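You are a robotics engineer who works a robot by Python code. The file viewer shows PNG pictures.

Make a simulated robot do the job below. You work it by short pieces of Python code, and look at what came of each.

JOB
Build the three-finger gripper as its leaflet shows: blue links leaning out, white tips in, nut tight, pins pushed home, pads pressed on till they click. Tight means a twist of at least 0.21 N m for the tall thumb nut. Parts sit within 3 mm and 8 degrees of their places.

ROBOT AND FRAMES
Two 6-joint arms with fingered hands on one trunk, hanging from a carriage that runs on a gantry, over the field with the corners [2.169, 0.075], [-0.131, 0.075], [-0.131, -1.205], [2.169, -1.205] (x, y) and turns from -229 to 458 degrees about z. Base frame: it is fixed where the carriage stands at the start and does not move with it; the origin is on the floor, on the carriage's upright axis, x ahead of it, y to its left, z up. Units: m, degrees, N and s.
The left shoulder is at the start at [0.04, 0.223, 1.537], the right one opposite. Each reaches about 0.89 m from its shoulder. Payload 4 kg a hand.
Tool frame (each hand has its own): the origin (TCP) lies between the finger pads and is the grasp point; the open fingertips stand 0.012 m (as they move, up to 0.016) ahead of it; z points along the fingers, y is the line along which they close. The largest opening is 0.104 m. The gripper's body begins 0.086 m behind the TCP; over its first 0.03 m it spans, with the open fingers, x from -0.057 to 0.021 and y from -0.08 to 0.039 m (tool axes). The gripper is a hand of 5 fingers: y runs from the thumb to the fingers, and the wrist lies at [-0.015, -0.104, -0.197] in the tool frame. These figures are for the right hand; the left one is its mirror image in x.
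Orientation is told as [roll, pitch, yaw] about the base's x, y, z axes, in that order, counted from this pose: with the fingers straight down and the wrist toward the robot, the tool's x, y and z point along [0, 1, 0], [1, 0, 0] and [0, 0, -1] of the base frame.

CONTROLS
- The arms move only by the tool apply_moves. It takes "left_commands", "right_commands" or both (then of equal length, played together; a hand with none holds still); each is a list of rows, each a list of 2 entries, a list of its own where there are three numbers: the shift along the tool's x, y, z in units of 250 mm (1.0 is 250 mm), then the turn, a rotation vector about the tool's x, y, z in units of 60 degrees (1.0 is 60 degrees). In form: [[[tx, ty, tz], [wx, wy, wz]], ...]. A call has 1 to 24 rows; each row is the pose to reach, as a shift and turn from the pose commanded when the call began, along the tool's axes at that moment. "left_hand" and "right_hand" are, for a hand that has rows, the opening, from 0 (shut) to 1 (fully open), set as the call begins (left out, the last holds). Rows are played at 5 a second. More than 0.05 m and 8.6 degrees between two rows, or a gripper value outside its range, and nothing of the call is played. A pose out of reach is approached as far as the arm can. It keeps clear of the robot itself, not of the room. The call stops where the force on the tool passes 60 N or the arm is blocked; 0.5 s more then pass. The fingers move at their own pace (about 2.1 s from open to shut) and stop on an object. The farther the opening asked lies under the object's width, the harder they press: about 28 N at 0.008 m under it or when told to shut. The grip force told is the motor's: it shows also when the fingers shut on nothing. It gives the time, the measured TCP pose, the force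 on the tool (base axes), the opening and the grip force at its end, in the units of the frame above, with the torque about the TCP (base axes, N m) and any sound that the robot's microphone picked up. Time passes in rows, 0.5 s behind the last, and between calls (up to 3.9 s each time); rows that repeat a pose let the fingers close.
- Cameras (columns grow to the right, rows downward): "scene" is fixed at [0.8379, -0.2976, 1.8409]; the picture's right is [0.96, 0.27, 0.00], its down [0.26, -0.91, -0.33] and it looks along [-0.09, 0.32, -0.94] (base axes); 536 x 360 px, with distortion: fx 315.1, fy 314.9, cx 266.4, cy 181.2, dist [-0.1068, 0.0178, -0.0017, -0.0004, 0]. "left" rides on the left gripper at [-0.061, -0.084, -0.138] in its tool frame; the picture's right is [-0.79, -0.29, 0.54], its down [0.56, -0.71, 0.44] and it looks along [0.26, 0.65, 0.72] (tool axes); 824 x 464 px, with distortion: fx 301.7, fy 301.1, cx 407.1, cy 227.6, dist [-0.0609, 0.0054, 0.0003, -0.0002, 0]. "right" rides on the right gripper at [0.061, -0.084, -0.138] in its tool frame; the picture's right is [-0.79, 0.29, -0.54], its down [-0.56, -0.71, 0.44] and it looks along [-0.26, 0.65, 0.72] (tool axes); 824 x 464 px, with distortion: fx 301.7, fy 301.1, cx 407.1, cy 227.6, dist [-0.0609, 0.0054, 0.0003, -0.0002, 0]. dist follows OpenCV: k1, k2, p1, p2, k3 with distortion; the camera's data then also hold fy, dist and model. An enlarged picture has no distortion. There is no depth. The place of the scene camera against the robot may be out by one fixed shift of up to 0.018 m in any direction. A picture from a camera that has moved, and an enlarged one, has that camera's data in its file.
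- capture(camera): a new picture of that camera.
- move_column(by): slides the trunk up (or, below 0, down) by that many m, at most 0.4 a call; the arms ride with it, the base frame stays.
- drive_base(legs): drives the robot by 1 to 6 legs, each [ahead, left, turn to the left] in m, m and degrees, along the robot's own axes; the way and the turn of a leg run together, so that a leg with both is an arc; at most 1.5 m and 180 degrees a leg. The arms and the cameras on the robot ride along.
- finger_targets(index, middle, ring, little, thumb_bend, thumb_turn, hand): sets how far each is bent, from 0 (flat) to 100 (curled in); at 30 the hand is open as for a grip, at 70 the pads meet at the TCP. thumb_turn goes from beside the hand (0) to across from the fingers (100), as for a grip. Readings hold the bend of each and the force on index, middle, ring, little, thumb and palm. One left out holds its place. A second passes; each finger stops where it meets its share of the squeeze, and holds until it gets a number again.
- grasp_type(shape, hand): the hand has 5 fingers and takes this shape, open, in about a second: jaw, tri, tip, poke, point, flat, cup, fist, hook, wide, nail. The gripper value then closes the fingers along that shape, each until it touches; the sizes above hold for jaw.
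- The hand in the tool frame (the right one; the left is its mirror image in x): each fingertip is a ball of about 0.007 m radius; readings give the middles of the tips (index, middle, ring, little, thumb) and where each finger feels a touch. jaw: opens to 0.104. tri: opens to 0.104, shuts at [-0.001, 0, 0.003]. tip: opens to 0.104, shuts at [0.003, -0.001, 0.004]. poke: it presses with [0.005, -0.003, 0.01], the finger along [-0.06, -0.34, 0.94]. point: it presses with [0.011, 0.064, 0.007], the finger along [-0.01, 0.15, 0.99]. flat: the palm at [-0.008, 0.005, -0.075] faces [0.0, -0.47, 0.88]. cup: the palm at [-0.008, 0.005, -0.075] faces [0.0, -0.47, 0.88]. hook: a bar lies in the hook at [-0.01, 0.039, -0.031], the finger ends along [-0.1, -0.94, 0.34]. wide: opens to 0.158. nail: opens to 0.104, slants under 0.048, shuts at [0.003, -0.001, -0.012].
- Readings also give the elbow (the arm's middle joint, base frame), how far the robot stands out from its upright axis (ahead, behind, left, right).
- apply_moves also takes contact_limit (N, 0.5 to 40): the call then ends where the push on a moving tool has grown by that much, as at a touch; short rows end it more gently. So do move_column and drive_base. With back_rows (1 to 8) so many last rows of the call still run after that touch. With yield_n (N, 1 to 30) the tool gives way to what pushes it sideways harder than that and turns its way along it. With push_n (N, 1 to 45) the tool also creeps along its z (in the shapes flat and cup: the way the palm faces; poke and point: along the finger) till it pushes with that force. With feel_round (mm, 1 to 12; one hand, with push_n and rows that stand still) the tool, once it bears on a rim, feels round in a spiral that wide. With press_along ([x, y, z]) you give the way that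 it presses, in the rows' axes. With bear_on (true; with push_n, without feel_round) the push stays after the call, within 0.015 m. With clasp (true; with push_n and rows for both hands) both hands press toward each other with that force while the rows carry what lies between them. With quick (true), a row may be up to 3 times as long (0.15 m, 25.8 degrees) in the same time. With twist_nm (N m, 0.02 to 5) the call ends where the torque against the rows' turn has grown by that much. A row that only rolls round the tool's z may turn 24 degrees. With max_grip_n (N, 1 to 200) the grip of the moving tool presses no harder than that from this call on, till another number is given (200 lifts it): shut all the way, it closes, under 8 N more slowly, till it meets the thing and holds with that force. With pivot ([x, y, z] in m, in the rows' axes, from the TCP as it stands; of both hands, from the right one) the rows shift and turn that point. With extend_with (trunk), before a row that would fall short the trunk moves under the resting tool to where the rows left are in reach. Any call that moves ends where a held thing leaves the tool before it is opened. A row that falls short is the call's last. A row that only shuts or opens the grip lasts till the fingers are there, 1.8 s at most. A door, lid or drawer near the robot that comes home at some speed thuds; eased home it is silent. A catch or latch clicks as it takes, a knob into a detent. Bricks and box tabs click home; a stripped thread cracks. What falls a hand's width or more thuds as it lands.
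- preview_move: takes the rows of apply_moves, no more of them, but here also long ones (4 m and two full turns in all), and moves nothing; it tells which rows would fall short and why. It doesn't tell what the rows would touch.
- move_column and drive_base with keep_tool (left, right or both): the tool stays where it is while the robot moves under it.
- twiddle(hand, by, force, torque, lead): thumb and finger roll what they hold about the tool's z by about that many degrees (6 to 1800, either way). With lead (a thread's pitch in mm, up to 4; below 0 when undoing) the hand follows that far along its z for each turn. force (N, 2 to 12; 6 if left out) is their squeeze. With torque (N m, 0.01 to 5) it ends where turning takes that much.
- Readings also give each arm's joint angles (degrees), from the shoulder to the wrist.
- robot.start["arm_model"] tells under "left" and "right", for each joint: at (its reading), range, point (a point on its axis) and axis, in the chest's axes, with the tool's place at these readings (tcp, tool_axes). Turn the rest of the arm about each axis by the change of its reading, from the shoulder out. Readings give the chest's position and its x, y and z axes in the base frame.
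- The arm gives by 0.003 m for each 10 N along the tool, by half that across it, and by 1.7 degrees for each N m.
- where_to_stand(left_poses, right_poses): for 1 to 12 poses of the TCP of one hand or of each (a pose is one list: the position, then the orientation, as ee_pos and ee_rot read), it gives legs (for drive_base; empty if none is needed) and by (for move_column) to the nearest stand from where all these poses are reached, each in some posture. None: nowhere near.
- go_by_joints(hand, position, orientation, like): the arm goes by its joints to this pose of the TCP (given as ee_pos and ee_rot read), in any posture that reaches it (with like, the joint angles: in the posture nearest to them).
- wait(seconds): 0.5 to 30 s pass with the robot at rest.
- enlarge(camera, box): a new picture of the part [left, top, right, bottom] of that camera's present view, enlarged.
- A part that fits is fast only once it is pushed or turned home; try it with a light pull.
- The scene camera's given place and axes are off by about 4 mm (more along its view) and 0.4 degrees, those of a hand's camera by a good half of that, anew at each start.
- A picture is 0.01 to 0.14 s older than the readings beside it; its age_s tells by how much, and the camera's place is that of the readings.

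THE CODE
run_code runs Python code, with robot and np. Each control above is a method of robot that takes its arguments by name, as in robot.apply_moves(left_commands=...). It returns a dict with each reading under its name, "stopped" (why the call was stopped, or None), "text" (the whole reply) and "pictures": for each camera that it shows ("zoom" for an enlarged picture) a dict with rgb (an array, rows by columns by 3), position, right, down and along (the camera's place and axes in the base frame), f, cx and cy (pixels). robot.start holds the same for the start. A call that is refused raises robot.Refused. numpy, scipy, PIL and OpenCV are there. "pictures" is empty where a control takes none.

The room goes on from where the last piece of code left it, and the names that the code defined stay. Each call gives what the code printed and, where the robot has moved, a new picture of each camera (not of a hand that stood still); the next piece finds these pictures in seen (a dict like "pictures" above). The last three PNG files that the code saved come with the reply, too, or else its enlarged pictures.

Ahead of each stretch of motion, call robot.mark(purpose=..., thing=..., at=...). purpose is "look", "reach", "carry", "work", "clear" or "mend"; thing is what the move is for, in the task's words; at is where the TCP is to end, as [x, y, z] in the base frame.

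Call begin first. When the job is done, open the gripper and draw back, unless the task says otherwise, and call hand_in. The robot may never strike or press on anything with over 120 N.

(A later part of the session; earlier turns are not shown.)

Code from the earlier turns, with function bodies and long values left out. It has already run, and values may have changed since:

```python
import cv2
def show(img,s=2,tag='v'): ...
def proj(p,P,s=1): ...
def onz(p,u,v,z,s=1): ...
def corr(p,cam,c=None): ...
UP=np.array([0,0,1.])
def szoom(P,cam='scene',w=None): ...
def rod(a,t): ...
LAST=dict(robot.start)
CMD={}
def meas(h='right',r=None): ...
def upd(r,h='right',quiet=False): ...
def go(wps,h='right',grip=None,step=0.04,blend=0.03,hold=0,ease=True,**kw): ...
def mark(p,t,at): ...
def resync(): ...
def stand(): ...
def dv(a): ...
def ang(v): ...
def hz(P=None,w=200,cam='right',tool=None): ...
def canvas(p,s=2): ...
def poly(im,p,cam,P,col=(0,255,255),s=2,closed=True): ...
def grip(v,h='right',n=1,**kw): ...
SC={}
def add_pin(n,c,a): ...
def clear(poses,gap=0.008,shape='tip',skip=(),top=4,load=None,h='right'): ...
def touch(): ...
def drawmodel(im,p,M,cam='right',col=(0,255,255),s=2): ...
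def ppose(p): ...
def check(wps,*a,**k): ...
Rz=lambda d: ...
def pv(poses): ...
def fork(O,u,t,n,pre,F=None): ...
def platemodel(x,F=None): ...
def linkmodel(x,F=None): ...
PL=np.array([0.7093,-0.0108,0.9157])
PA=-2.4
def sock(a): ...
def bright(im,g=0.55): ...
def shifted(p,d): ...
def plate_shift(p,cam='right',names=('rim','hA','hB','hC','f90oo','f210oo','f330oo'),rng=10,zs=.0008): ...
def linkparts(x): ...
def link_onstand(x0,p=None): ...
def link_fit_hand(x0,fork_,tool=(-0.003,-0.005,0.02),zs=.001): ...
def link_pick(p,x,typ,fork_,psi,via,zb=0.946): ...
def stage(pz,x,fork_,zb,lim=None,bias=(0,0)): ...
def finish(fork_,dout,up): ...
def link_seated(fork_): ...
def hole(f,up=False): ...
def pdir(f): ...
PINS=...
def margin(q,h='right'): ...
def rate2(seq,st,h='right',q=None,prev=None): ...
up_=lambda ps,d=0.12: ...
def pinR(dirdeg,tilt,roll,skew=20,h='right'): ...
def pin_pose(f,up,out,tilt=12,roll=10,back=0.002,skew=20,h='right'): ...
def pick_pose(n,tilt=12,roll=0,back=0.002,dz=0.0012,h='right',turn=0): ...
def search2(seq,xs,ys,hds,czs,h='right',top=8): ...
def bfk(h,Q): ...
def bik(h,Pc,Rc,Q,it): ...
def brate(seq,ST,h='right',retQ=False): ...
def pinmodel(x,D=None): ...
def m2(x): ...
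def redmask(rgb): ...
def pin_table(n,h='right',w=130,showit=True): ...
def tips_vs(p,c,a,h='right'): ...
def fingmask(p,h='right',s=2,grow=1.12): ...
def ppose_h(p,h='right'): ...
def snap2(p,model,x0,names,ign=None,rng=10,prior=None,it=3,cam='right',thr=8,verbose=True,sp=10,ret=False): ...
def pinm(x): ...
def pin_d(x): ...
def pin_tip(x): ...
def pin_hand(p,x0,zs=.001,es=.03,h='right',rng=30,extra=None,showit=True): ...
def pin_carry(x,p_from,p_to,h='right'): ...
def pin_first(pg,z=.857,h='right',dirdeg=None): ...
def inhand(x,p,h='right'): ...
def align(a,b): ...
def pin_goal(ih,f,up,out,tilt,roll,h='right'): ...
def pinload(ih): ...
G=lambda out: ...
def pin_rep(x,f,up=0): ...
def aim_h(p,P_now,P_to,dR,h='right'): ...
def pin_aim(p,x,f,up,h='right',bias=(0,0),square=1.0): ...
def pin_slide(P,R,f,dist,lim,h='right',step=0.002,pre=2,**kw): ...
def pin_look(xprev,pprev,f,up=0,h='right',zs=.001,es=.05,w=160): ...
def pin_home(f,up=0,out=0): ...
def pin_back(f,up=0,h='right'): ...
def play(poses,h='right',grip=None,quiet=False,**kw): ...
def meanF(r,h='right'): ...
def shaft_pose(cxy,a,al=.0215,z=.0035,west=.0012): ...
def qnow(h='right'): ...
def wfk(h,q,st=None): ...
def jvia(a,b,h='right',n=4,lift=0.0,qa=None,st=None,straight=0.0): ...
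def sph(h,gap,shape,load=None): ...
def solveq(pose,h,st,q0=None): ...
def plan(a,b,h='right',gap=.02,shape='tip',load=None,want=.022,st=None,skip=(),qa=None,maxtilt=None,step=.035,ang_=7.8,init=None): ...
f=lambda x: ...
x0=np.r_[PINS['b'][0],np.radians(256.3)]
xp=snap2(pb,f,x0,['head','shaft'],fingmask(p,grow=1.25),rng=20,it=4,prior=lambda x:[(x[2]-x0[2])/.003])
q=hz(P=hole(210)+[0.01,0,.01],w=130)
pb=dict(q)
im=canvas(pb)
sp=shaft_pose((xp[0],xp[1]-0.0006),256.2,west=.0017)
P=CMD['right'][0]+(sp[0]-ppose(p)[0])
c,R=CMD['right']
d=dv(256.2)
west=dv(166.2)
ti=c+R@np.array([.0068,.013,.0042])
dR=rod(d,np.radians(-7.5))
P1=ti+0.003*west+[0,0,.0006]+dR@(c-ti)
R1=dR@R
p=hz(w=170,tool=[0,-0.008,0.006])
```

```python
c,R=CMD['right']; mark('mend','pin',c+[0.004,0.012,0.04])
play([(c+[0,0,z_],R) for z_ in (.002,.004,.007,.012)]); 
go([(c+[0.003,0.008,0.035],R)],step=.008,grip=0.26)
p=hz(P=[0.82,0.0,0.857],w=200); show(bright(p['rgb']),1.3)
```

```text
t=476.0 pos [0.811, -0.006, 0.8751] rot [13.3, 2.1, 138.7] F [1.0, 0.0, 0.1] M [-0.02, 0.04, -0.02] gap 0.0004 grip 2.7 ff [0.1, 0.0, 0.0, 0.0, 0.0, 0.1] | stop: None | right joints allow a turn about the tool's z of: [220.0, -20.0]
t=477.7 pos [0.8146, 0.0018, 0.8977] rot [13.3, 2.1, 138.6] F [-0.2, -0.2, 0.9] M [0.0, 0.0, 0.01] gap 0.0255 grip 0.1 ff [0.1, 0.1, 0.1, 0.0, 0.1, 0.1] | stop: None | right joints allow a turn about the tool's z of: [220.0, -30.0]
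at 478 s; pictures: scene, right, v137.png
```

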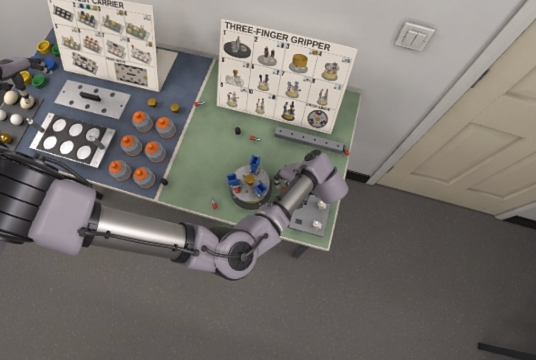

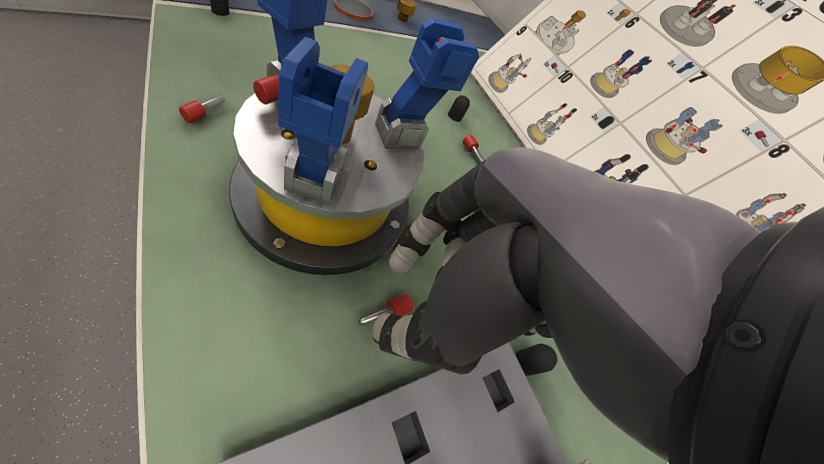

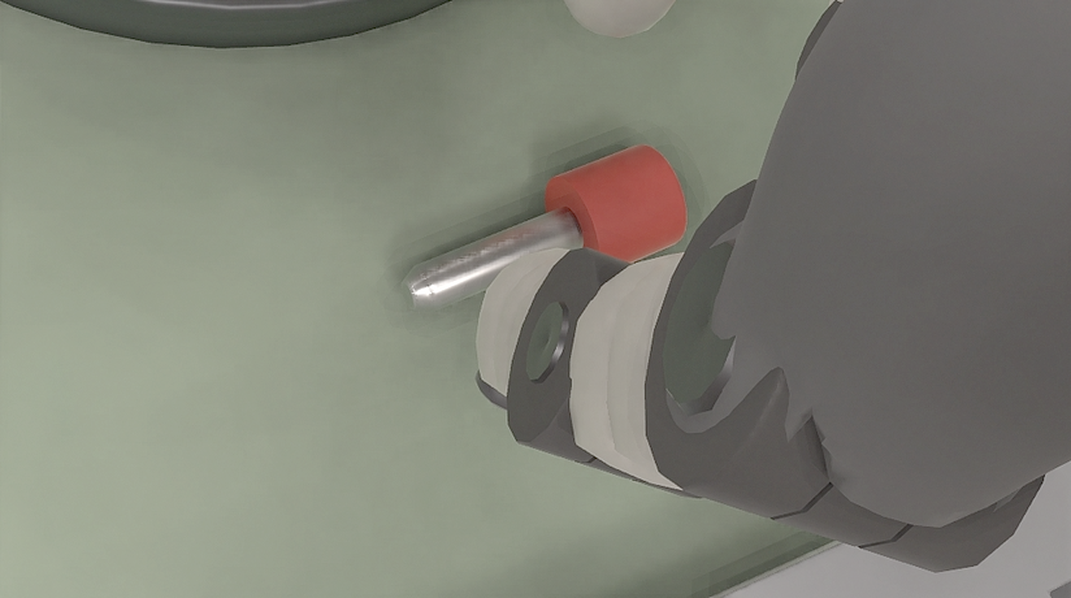

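```python
def pin_seen(p,head,tip,s=1.3,h='right',showit=True):
    q_=corr(p,h); a_=onz(q_,tip[0]/s,tip[1]/s,.857); b_=onz(q_,head[0]/s,head[1]/s,.857); f=lambda x:pinmodel([x[0],x[1],.857,x[2]])
    pb=dict(p); pb['rgb']=bright(p['rgb']); x=snap2(pb,f,np.r_[b_[:2],np.radians(ang(a_-b_))],['head','shaft'],fingmask(p,h,grow=1.2),rng=14,it=4,cam=h)
    if showit: im=canvas(pb); drawmodel(im,p,f(x),cam=h); show(im,.6)
    print(x[:2],np.degrees(x[2])%360); return x
xp=pin_seen(p,(620,205),(412,292)); PINS['b']=(tuple(xp[:2]),np.degrees(xp[2])%360)
del SC['pb']; add_pin('pb',np.r_[xp[:2],.857],np.degrees(xp[2]))
for tilt in (8,12):
  for turn in (0,-8,-15):
    pk=pick_pose('b',tilt,3,back=.0025,dz=.002,turn=turn); print(tilt,turn,clear([pk],.024,'tip',skip=('table','pb')),brate([pk],[stand()],retQ=True)[1].round(), pv([pk]))
```

```text
fit [ 0.8126  0.0142 -1.484 ] rms 0.65 sd(mm|mrad) [0.03 0.04 1.93]
[0.8126 0.0142] 274.9757846769263
8 0 base:10(index@0), rack:12(thumb@0), plate:13(index@0), ring:20(index@0) [[[  34.   36.   22.   62.  -90. -119.]]] every row is in reach
8 -8 base:12(index@0), rack:12(thumb@0), plate:16(index@0), ring:23(index@0) [[[  23.   38.   38.   72.  -87. -105.]]] every row is in reach
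8 -15 rack:13(thumb@0), base:14(index@0), plate:18(index@0), ring:26(index@0) [[[ 17.  40.  45.  78. -83. -97.]]] every row is in reach
12 0 base:10(index@0), rack:12(thumb@0), plate:14(index@0), ring:21(index@0) [[[0. 0. 0. 0. 0. 0.]]] right hand would fall short: row 1 (row 1: the arm is stretched; short by 0.007 m and 4.0 degrees; the last pose is in reach with the trunk moved by -
12 -8 base:12(index@0), rack:12(thumb@0), plate:17(index@0), ring:24(index@0) [[[0. 0. 0. 0. 0. 0.]]] every row is in reach
12 -15 rack:13(thumb@0), base:14(index@0), plate:20(index@0), ring:27(index@0) [[[ 24.  38.  35.  71. -86. -99.]]] every row is in reach
at 478 s; pictures: scene, v138.png
```

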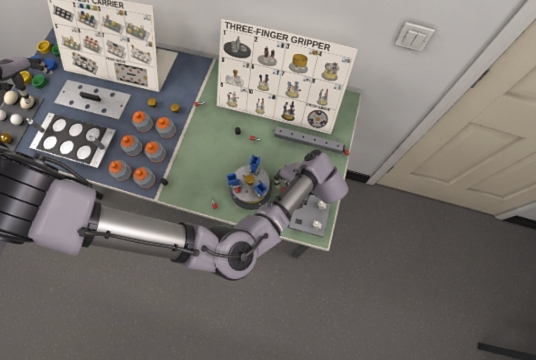

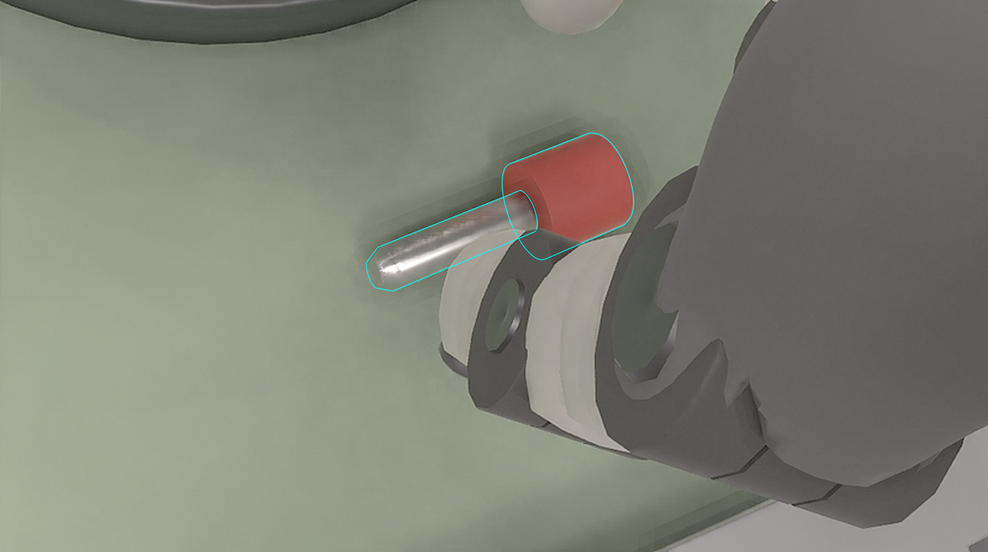

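```python
pk=pick_pose('b',9,3.5,back=.003,dz=.0045,turn=-4); P=CMD['right'][0]+(pk[0]-ppose(p)[0]); R=pk[1]
w=[(P+[0,0,.022],R),(P,R)]; check(w,gap=.026,skip=('pb',),blend=.008); print(pv([(P-[0,0,.006],R)]))
mark('reach','pin',P); go(w,step=.012,blend=.008)
p,xp=pin_table('b',w=150); tips_vs(p,np.r_[xp[:2],.857],np.degrees(xp[2]))
```

```text
ik FAIL min|j5| 81 maxstep 16 end [  34   36   21   64  -89 -115]
5 rows; table:4(thumb@5), rack:11(thumb@5), base:14(index@5), plate:15(index@3) ; every row is in reach
right hand would fall short: row 1 (row 1: the arm is stretched; short by 0.005 m and 2.0 degrees; the last pose is in reach with the trunk moved by -
t=479.3 pos [0.8121, 0.0214, 0.8683] rot [10.0, -0.3, 161.5] F [0.5, 0.2, -0.2] M [-0.06, 0.03, 0.01] gap 0.0258 grip 0.1 ff [0.0, 0.0, 0.0, 0.0, 0.1, 0.0] | stop: None | right hand out of reach, approached as far as the arm can: row 6 (row 6: the arm is stretched; short by 0.003 m and 0.0 degrees) / right joints allow a turn about the tool's z of: [230.0, 0.0]
sil [0.8121 0.0173 4.7926] 1763
fit [0.8122 0.0173 4.7903] rms 0.39 sd(mm|mrad) [0.02 0.03 1.84]
pin b [0.8122 0.0173] 274.5
index/thumb along,left,up (mm) [[-6.6, -20.9, 9.2], [3.0, 17.8, 8.0]]
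at 479 s; pictures: scene, right, v139.png
```

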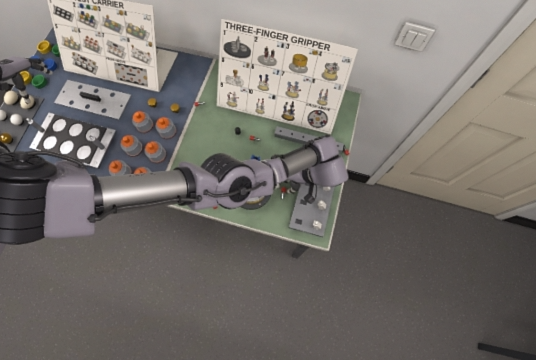

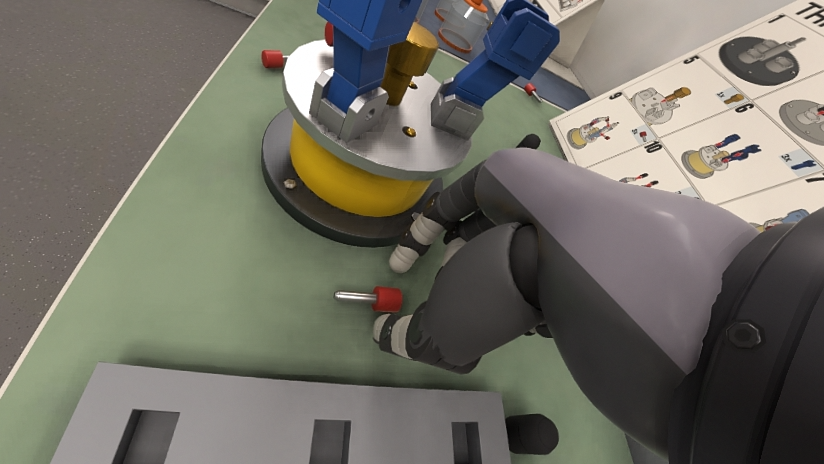

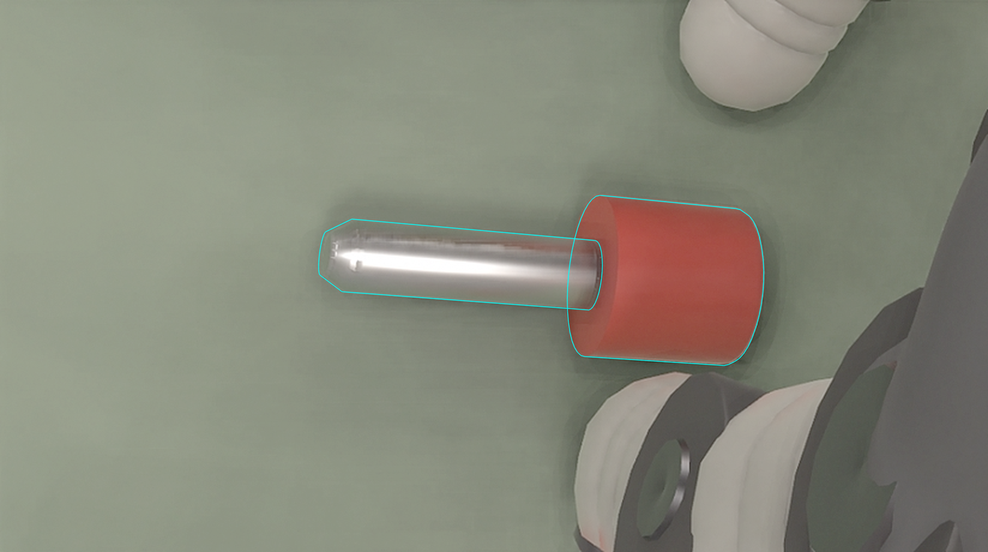

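```python
upd(robot.move_column(by=-0.03,keep_tool='right')); resync(); print(stand(),qnow(),meas('left')[0])
def pin_rel(n,h='right',w=150):
    """lying pin, with its depth from its size: place relative to the hand"""
    p,x=pin_table(n,h,w,showit=False); x5=pin_hand(p,np.r_[x[:2],.857,x[2],0],zs=.01,es=.004,h=h,rng=8,showit=False); tips_vs(p,x5[:3],np.degrees(x5[3]),h); return p,x5
PINS['b']=((0.8124,0.016),274.7)
p,x5=pin_rel('b')
```

```text
t=480.6 pos [0.8124, 0.0209, 0.8683] rot [9.8, -0.3, 161.2] F [0.2, -0.9, 0.1] M [-0.02, 0.03, 0.03] gap 0.0258 grip 0.0 ff [0.0, 0.1, 0.0, 0.0, 0.0, 0.1] | stop: None | 
(0.2736, -0.317, 87.4, 1.4227) [  18.9   41.3   48.2   74.7  -93.2 -100.4] [-0.0235  0.0772  1.011 ]
sil [0.8115 0.0152 4.7928] 1604
fit [0.8116 0.0152 4.79  ] rms 0.37 sd(mm|mrad) [0.02 0.03 1.87]
pin b [0.8116 0.0152] 274.4
fit [0.8119 0.015  0.8575 4.791  0.0039] rms 0.39 sd(mm|mrad) [0.12 0.09 0.27 2.04 2.57]
head [0.8119 0.015  0.8575] dir 274.5 elev 0.2 in tool [ 0.0036 -0.0022  0.0123] [ 0.905 -0.396  0.152]
index/thumb along,left,up (mm) [[-7.2, -20.0, 9.6], [2.6, 18.7, 8.5]]
at 481 s; pictures: scene, left, 646_zoom.png
```

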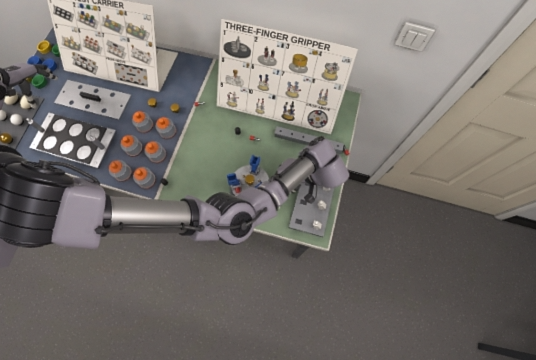

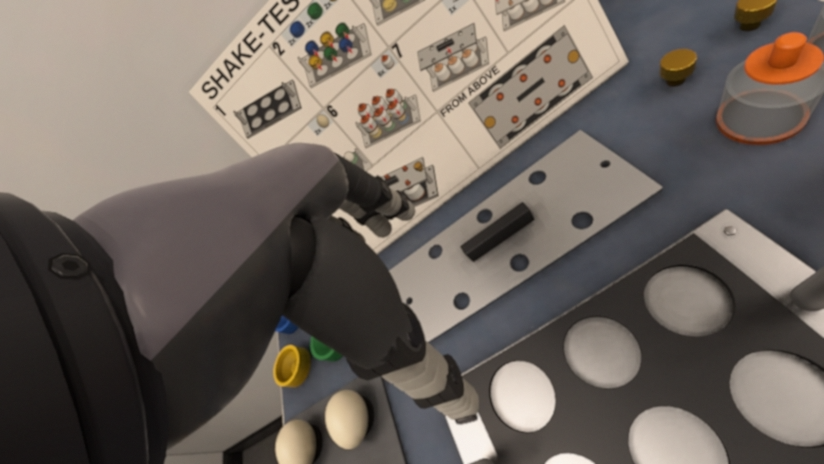

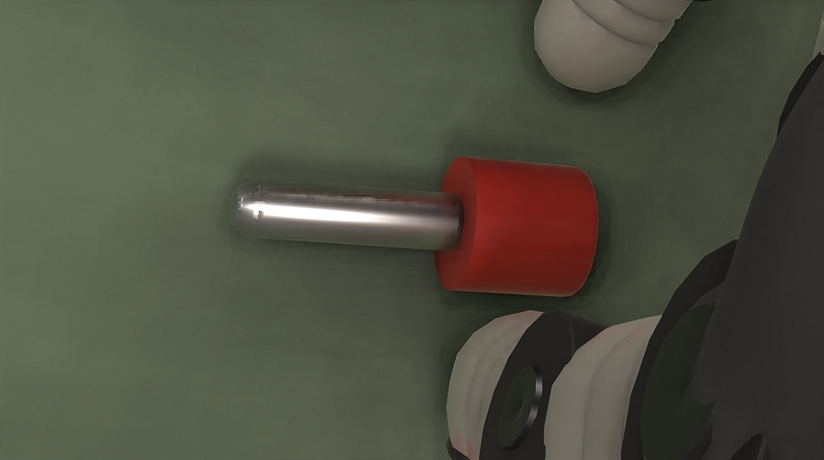

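```python
def pin_grab(p,x5,h='right',turn=0,along=-0.0024,droll=None):
    m=ppose_h(p,h); T_=np.array(LAST[h+'_fingertips'])[[0,4]]; Wd=m[0]+T_@m[1].T; a=np.degrees(x5[3]); d=dv(a); sg=1 if h=='right' else -1
    dr=np.degrees(np.arcsin(((Wd[1,2]-Wd[0,2])+0.0003)/0.039)) if droll is None else droll
    dR=Rz(turn)@rod(d,np.radians(-dr*sg)); P,R=aim_h(p,Wd.mean(0),x5[:3]+along*d+[0,0,.0034],dR,h)
    go([(P,R)],h,step=.004); play([CMD[h]]*4,h,push_n=3); print(touch() if h=='right' else LAST.get('left_touch'))
    grip(0.0,h,n=5,max_grip_n=6,push_n=3); print(LAST.get(h+'_touch'),LAST[h+'_fingertips'])
    pg=hz(w=130,tool=[0.012*sg,-0.004,0.004],cam=h); xg=pin_hand(pg,pin_first(pg,h=h,dirdeg=a+turn),zs=.003,es=.1,rng=30,h=h,showit=False)
    c,R=CMD[h]; go([(c+[0,0,.014],R)],h,step=.007,hold=1); print(LAST.get(h+'_touch'),LAST[h+'_fingertips'])
    p2=hz(w=130,tool=[0.012*sg,-0.004,0.004],cam=h); x2=pin_hand(p2,pin_carry(xg,pg,p2,h),zs=.003,es=.1,rng=30,h=h); return p2,x2
p2,x2=pin_grab(p,x5,turn=2); del SC['pb']
```

```text
t=481.4 pos [0.8111, 0.0222, 0.8613] rot [9.4, 0.5, 163.0] F [-0.6, -0.3, 1.1] M [0.01, -0.01, 0.01] gap 0.0258 grip 0.0 ff [0.0, 0.0, 0.0, 0.1, 0.4, 0.1] | stop: None | right joints allow a turn about the tool's z of: [250.0, -10.0]
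t=482.7 pos [0.8145, 0.0216, 0.861] rot [9.3, 0.8, 163.0] F [-0.1, -0.6, 3.4] M [0.0, -0.06, 0.04] gap 0.0261 grip 0.1 ff [0.0, 0.1, 0.0, 0.0, 3.9, 0.0] | stop: None | right joints allow a turn about the tool's z of: [250.0, -10.0]
['right_touch: [-, -, -, -, [-0.0052, -0.022, 0.0105]]']
t=485.0 pos [0.8141, 0.022, 0.8621] rot [9.3, 0.7, 163.1] F [0.0, -0.9, 4.7] M [0.0, -0.04, -0.01] gap 0.0103 grip 5.7 ff [4.9, 0.0, 0.0, 0.0, 7.7, 0.0] | stop: None | right joints allow a turn about the tool's z of: [250.0, -10.0]
[[0.0047, 0.0056, 0.0052], None, None, None, [-0.0012, -0.0107, 0.0073]] [[0.0062, 0.0101, 0.0037], [-0.0088, -0.0034, -0.0559], [-0.0269, -0.0058, -0.0624], [-0.0429, -0.0077, -0.0677], [0.0003, -0.0128, 0.0028]]
sil [0.8142 0.0155 4.7893] 1818
fit [0.8145 0.0152 0.8577 4.7879 0.0143] rms 0.18 sd(mm|mrad) [0.14 0.1  0.3  2.44 3.85]
head [0.8145 0.0152 0.8577] dir 274.3 elev 0.8 in tool [ 0.0049 -0.002   0.0056] [ 0.921 -0.364  0.14 ]
t=486.2 pos [0.8115, 0.022, 0.8755] rot [9.4, 0.6, 163.1] F [-0.3, -0.3, -0.1] M [-0.03, 0.0, 0.01] gap 0.0096 grip 2.7 ff [3.0, 0.0, 0.0, 0.0, 3.1, 0.1] | stop: None | right joints allow a turn about the tool's z of: [260.0, -20.0]
[[0.0053, 0.0053, 0.0048], None, None, None, [0.0024, -0.0066, 0.0044]] [[0.0062, 0.0101, 0.0037], [-0.0106, -0.0028, -0.0553], [-0.0265, -0.0056, -0.0625], [-0.0422, -0.01, -0.0676], [0.0003, -0.0128, 0.0028]]
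fit [ 0.8127  0.017   0.8694 -1.5048  0.0079] rms 0.21 sd(mm|mrad) [0.12 0.09 0.28 2.11 3.67]
head [0.8127 0.017  0.8694] dir -86.2 elev 0.5 in tool [ 0.0046 -0.0018  0.0068] [ 0.923 -0.356  0.148]
at 486 s; pictures: scene, right, v140.png
```

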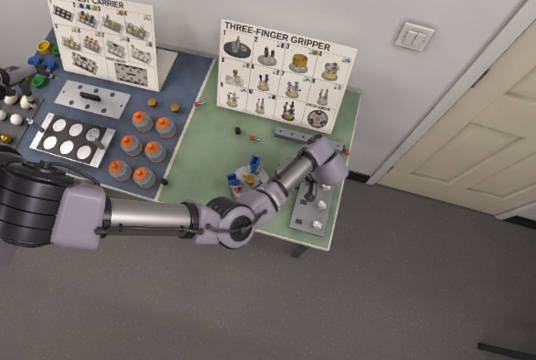

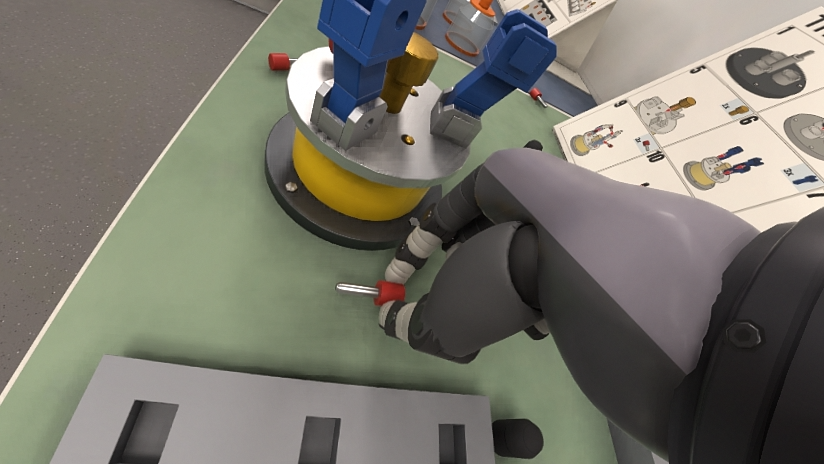

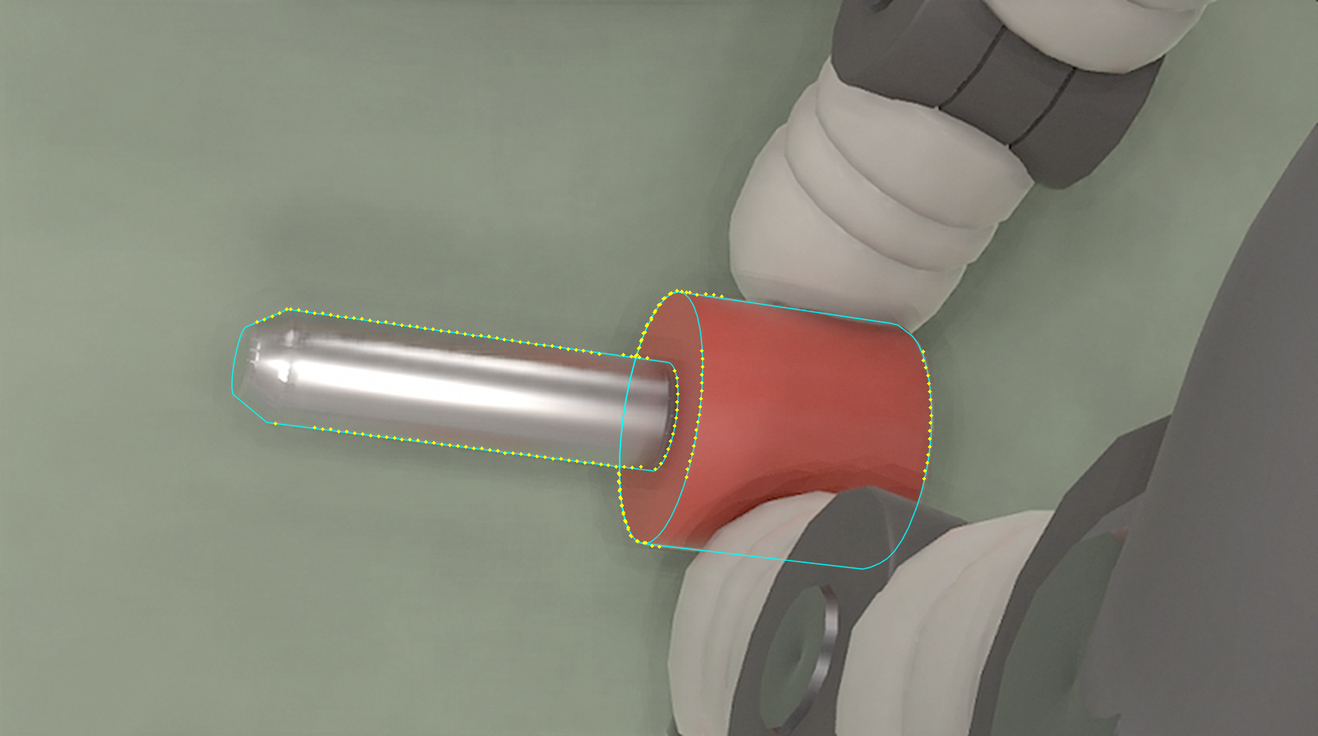

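```python
ih=inhand(x2,p2); ih=(ih[0]-[0,0,.0003],ih[1])
G=lambda out:pin_goal(ih,330,0,out,9,11); g=G(0.0295); g=(g[0]+[0,0,.0012],g[1])
print(clear([G(0)],.0096,'tip'))
c,R=CMD['right']; w=[(c+[-0.004,0,.055],R),(g[0]-0.008*pdir(330)+0.004*dv(327.6)+[0,0,.010],g[1]),g]
check(w,gap=.0096,load=pinload(ih),skip=('table',),blend=.02); print(pv([G(o) for o in (.029,.01,-.004)]))
mark('carry','pin',g[0]); go(w,step=.022,blend=.02,hold=1); print(LAST.get('right_touch'),LAST['right_fingertips'])
pz,x3=pin_look(x2,p2,330,zs=.002)
```

```text
plate:1(thumb@0), k330:4(thumb@0), mB:13(index@0), ring:13(thumb@0)
ik ok min|j5| 51 maxstep 11 end [-19  64  88 113 -51 -63]
7 rows; plate:4(load@7), k330:11(load@7), ring:15(load@7), rack:24(thumb@0) ; every row is in reach
every row is in reach
t=488.6 pos [0.7728, 0.0119, 0.9323] rot [12.0, -7.5, 126.5] F [0.7, 0.5, 0.4] M [0.0, -0.04, 0.01] gap 0.0088 grip 6.5 ff [4.8, 0.1, 0.0, 0.0, 4.8, 0.0] | stop: None | right joints allow a turn about the tool's z of: [20.0, -70.0]
[[0.0043, 0.0054, 0.0053], None, None, None, [0.0008, -0.0074, 0.0048]] [[0.0054, 0.0099, 0.0043], [-0.0102, -0.002, -0.0587], [-0.0273, -0.0042, -0.0649], [-0.043, -0.0068, -0.0705], [-0.0013, -0.0126, 0.003]]
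fit [ 0.7086 -0.0101  0.9145] rms 1.57 sd(mm|mrad) [0.04 0.03 0.07]
fit [ 0.7696  0.0066  0.9268 -2.0977 -0.011 ] rms 0.35 sd(mm|mrad) [0.08 0.15 0.23 2.76 3.91]
head [0.7696 0.0066 0.9268] dir -120.2 elev -0.6 in tool [ 0.004  -0.0022  0.0069] [ 0.906 -0.395  0.15 ]
tip along -16.46 out 0.79 up -0.28 | head along -47.03 out -0.39 up 0.06 | dir err 2.2 elev -0.6 short of home 27.7
at 489 s; pictures: scene, right, v141.png
```

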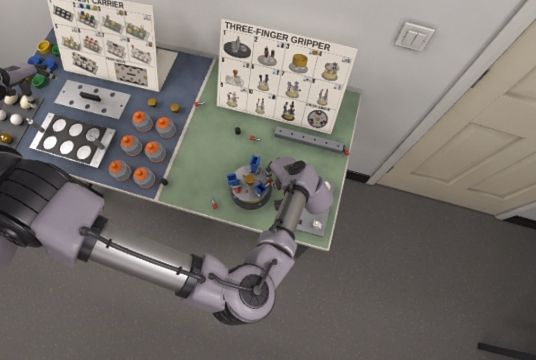

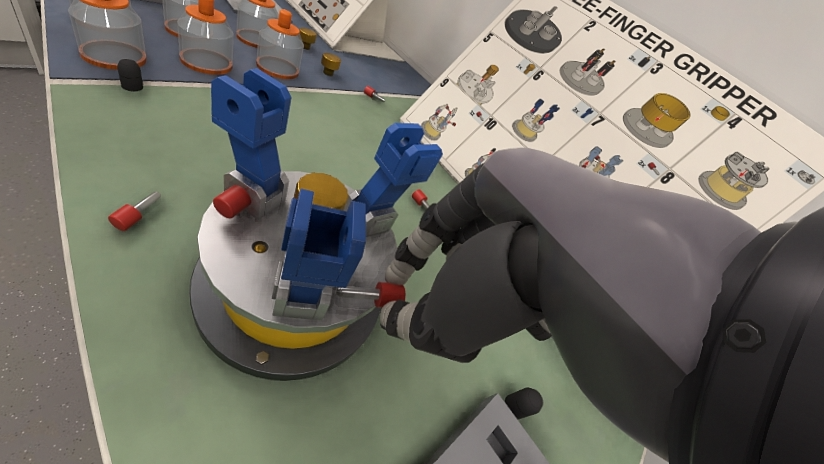

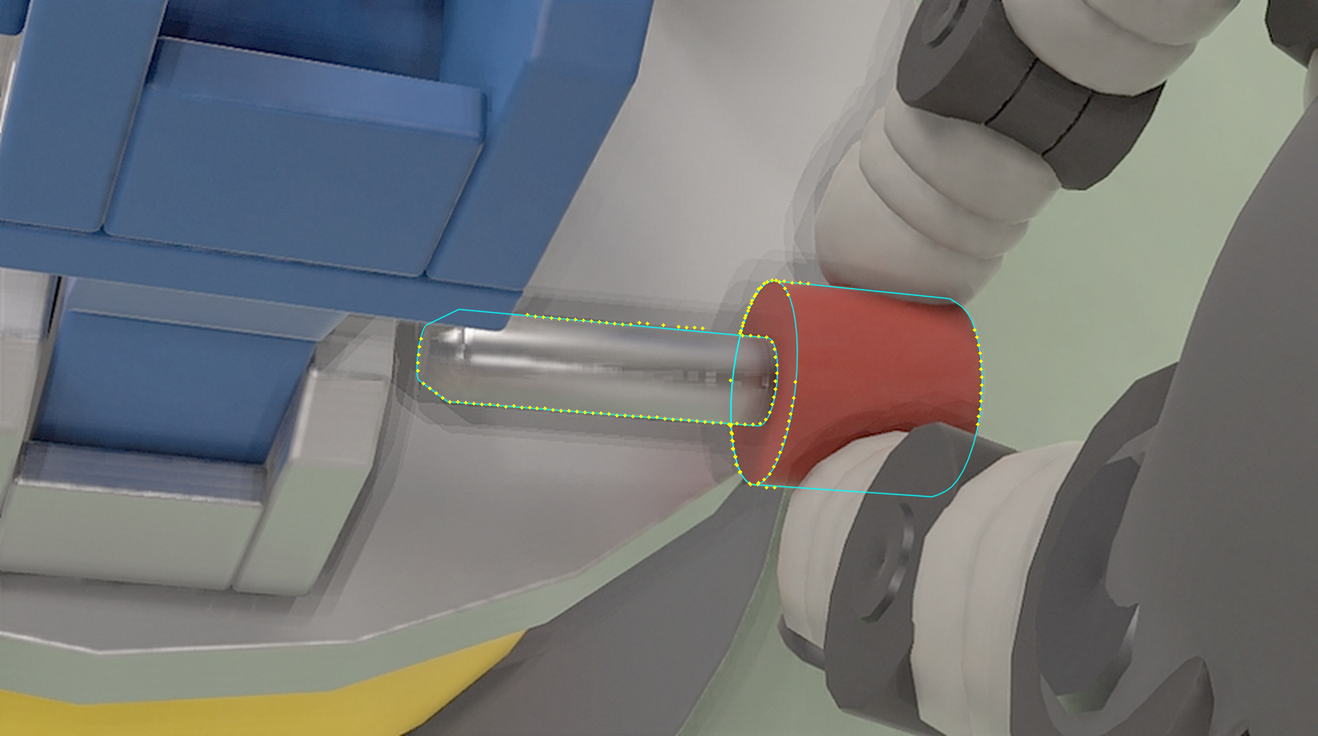

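```python
def pin_insert(pz,x,f,up=0,h='right',bias=(0,0)):
    short=-(x[:3]-hole(f,up))@pdir(f)-0.0193; P,R=pin_aim(pz,x,f,up,h,bias); mark('work','pin',P+pdir(f)*short)
    r=pin_slide(P,R,f,short-0.013,2.0,h,step=.0025)
    if r['stopped']: return False
    P,R=CMD[h]; r=pin_slide(P,R,f,0.0175,4.0,h,step=.002,pre=0); return True
ok=pin_insert(pz,x3,330); print(ok,LAST.get('right_touch')); pin_back(330)
```

```text
t=490.4 pos [0.7717, 0.0072, 0.9329] rot [12.4, -7.3, 124.4] F [0.8, 0.4, -0.5] M [0.01, -0.01, -0.01] gap 0.0086 grip 6.1 ff [4.9, 0.0, 0.0, 0.0, 5.1, 0.0] | stop: stopped in row 6 (right hand): the force on the tool changed by as much as was asked; the commanded pose now lies on the row's line, as far along as the tool got | right joints allow a turn about the tool's z of: [20.0, -70.0] / stopped in row 6 (right hand): the force on the tool changed by as much as was asked; the commanded pose now lies on the row's line, as far along as the tool got
  ended 8.7 mm from aim
moved 4.6 F along -0.8 out 0.5 up -0.5
False [[0.0034, 0.0045, 0.0054], None, None, None, [0.0001, -0.0088, 0.0051]]
fit [ 0.7093 -0.01    0.9156] rms 1.56 sd(mm|mrad) [0.04 0.03 0.07]
at 490 s; pictures: scene, right, v142.png
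```

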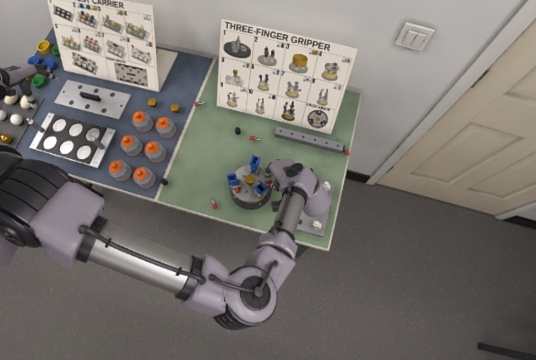

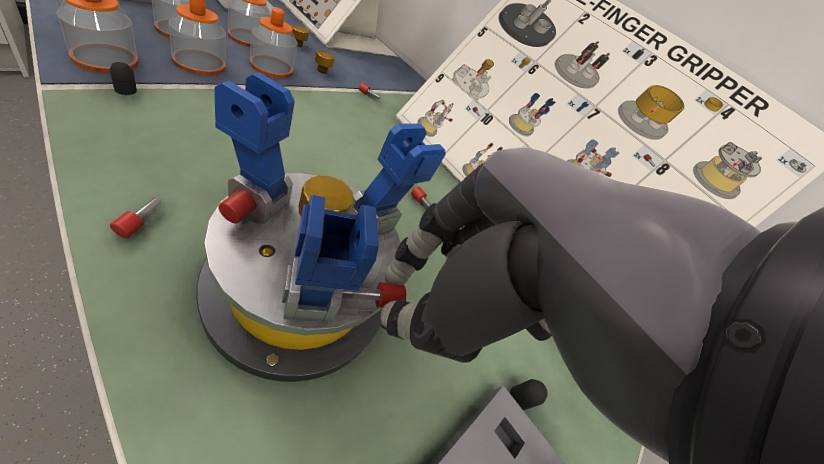

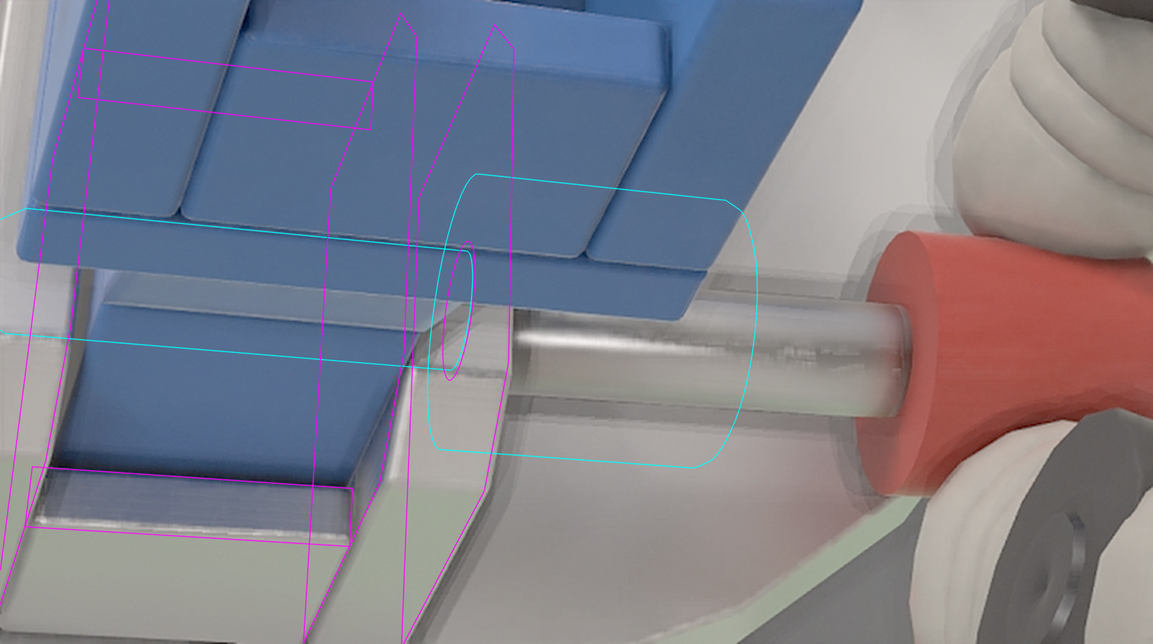

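```python
pz4,x4=pin_look(x3,pz,330,zs=.001)
print(meas()[0],CMD['right'][0],ppose(pz4)[0],ppose(pz)[0])
z=szoom(hole(330)+[0.0,0.01,0],w=50); show(bright(z['rgb']),1.5)
```

```text
fit [ 0.7093 -0.01    0.9155] rms 1.61 sd(mm|mrad) [0.04 0.03 0.07]
fit [ 0.7683  0.0023  0.927  -2.1264 -0.0109] rms 0.31 sd(mm|mrad) [0.08 0.19 0.28 3.02 4.24]
head [0.7683 0.0023 0.927 ] dir -121.8 elev -0.6 in tool [ 0.0035 -0.0021  0.0068] [ 0.902 -0.402  0.159]
tip along -12.12 out 1.10 up -0.03 | head along -42.72 out 0.80 up 0.30 | dir err 0.6 elev -0.6 short of home 23.4
[0.7717 0.0072 0.9329] [0.7717 0.0072 0.9329] [0.7716 0.0062 0.9331] [0.7731 0.0109 0.9329]
at 490 s; pictures: v143.png, v144.png
```

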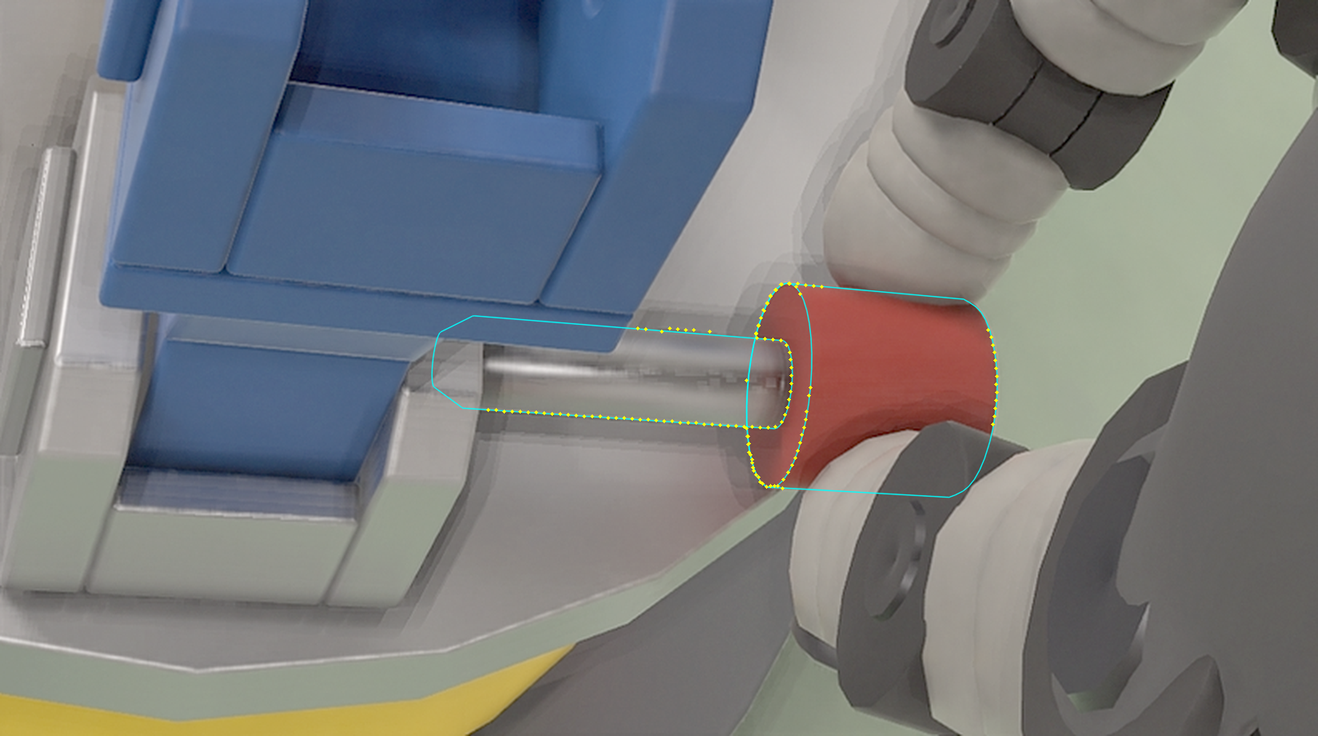

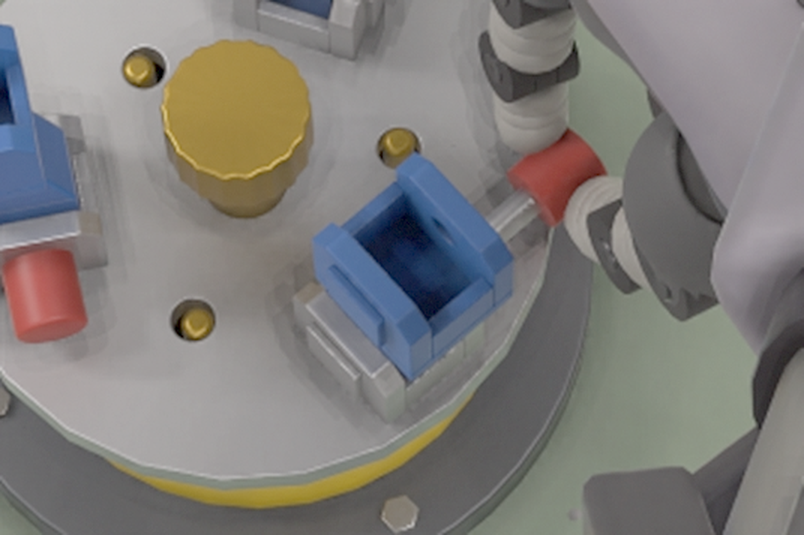

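```python
ok=pin_insert(pz4,x4,330,bias=(-0.0003,0)); print(ok,LAST.get('right_touch')); pin_back(330)
```

```text
t=491.8 pos [0.7713, 0.0074, 0.9327] rot [13.0, -6.9, 123.8] F [1.2, 1.3, -0.5] M [0.03, 0.0, 0.03] gap 0.0085 grip 6.2 ff [5.2, 0.2, 0.0, 0.0, 5.0, 0.0] | stop: stopped in row 5 (right hand): the force on the tool changed by as much as was asked; the commanded pose now lies on the row's line, as far along as the tool got | right joints allow a turn about the tool's z of: [20.0, -70.0] / stopped in row 5 (right hand): the force on the tool changed by as much as was asked; the commanded pose now lies on the row's line, as far along as the tool got
  ended 10.3 mm from aim
moved 0.0 F along -1.7 out 0.3 up -0.5
False [[0.005, 0.0052, 0.005], None, None, None, [0.0024, -0.0078, 0.0046]]
fit [ 0.7082 -0.0102  0.9152] rms 1.6 sd(mm|mrad) [0.04 0.03 0.07]
at 492 s; pictures: scene, v145.png
```

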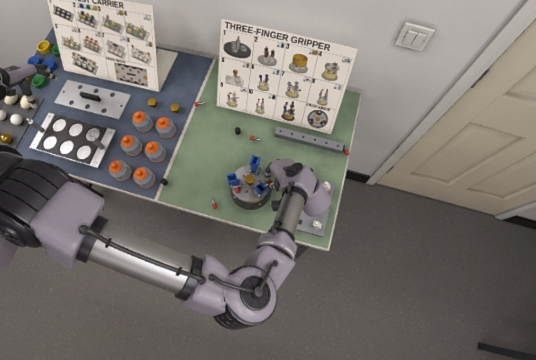

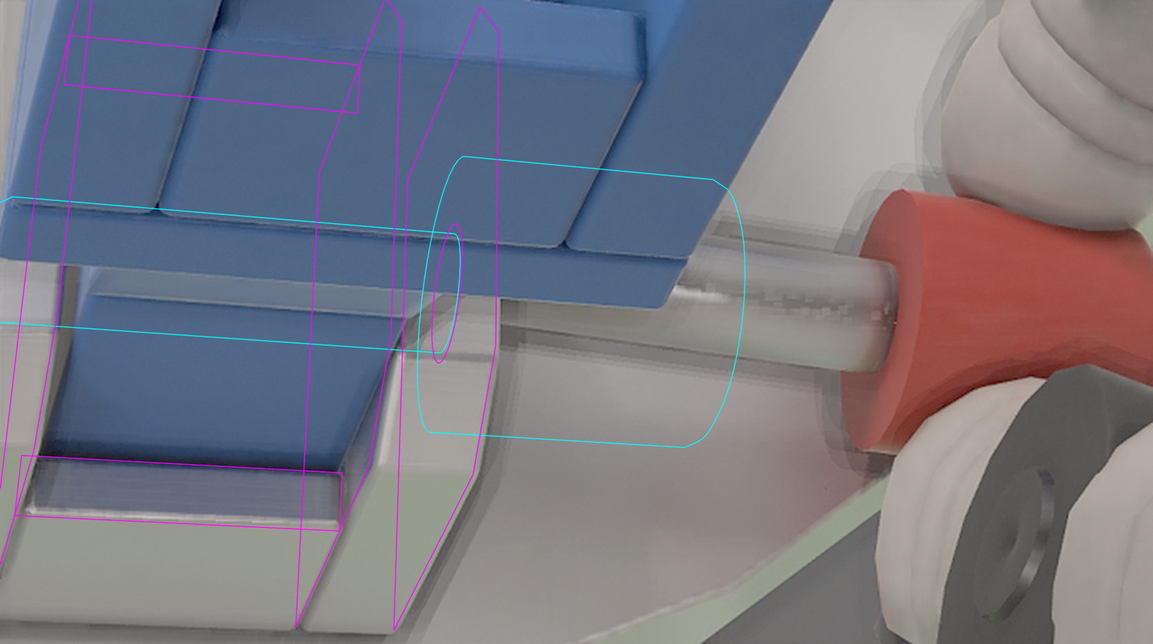

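```python
x_=pin_carry(x4,pz4,pz4); 
pw=hz(w=300,tool=[0.02,0.01,0.01]); dH=plate_shift(pw); pz5=shifted(hz(w=130,tool=[0.014,-0.006,0.008]),dH)
x0=pin_carry(x4,pz4,pz5); x0[4]+=0.06
def occl(p,f,up=0,h='right'):
    mk=np.zeros((p['rgb'].shape[0]*2,p['rgb'].shape[1]*2),np.uint8); M=linkmodel([*sock(f),np.radians(f+PA),0,0]); fk_=fork(sock(f),dv(f+PA),pdir(f),UP,'f')
    for P_ in (M['head'],np.vstack([fk_['foo'],fk_['fbo']])): cv2.fillConvexPoly(mk,cv2.convexHull(proj(corr(p,h),P_,2).astype(np.float32)).astype(np.int32),1)
    return cv2.dilate(mk,np.ones((25,25),np.uint8))>0
x5=pin_hand(pz5,x0,zs=.001,es=.2,rng=24,extra=occl(pz5,330)); pin_rep(x5,330)
zw=szoom(PL,w=70); dS_=plate_shift(zw,cam='scene',rng=8); z=shifted(szoom(hole(330)+[0.012,0.02,0],w=30),dS_); zb=dict(z); zb['rgb']=bright(z['rgb']); im=canvas(zb); drawmodel(im,z,pinmodel(x5),cam='scene'); drawmodel(im,z,{k:v for k,v in platemodel([*PL,np.radians(PA)]).items() if k.startswith('f330') or k=='rim'},cam='scene',col=(255,0,255)); show(im,1)
```

```text
fit [ 0.7082 -0.0102  0.9152] rms 1.6 sd(mm|mrad) [0.03 0.03 0.07]
fit [ 0.7676  0.0028  0.9267 -2.2012  0.0072] rms 0.19 sd(mm|mrad) [0.08 0.18 0.27 2.78 3.83]
head [0.7676 0.0028 0.9267] dir -126.1 elev 0.4 in tool [ 0.0035 -0.0017  0.0071] [ 0.926 -0.339  0.164]
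tip along -12.19 out -1.99 up 0.26 | head along -42.72 out -0.01 up 0.04 | dir err -3.7 elev 0.4 short of home 23.4
fit [ 0.7094 -0.0104  0.9145] rms 2.03 sd(mm|mrad) [0.06 0.1  0.33]
at 492 s; pictures: v146.png, v147.png
```

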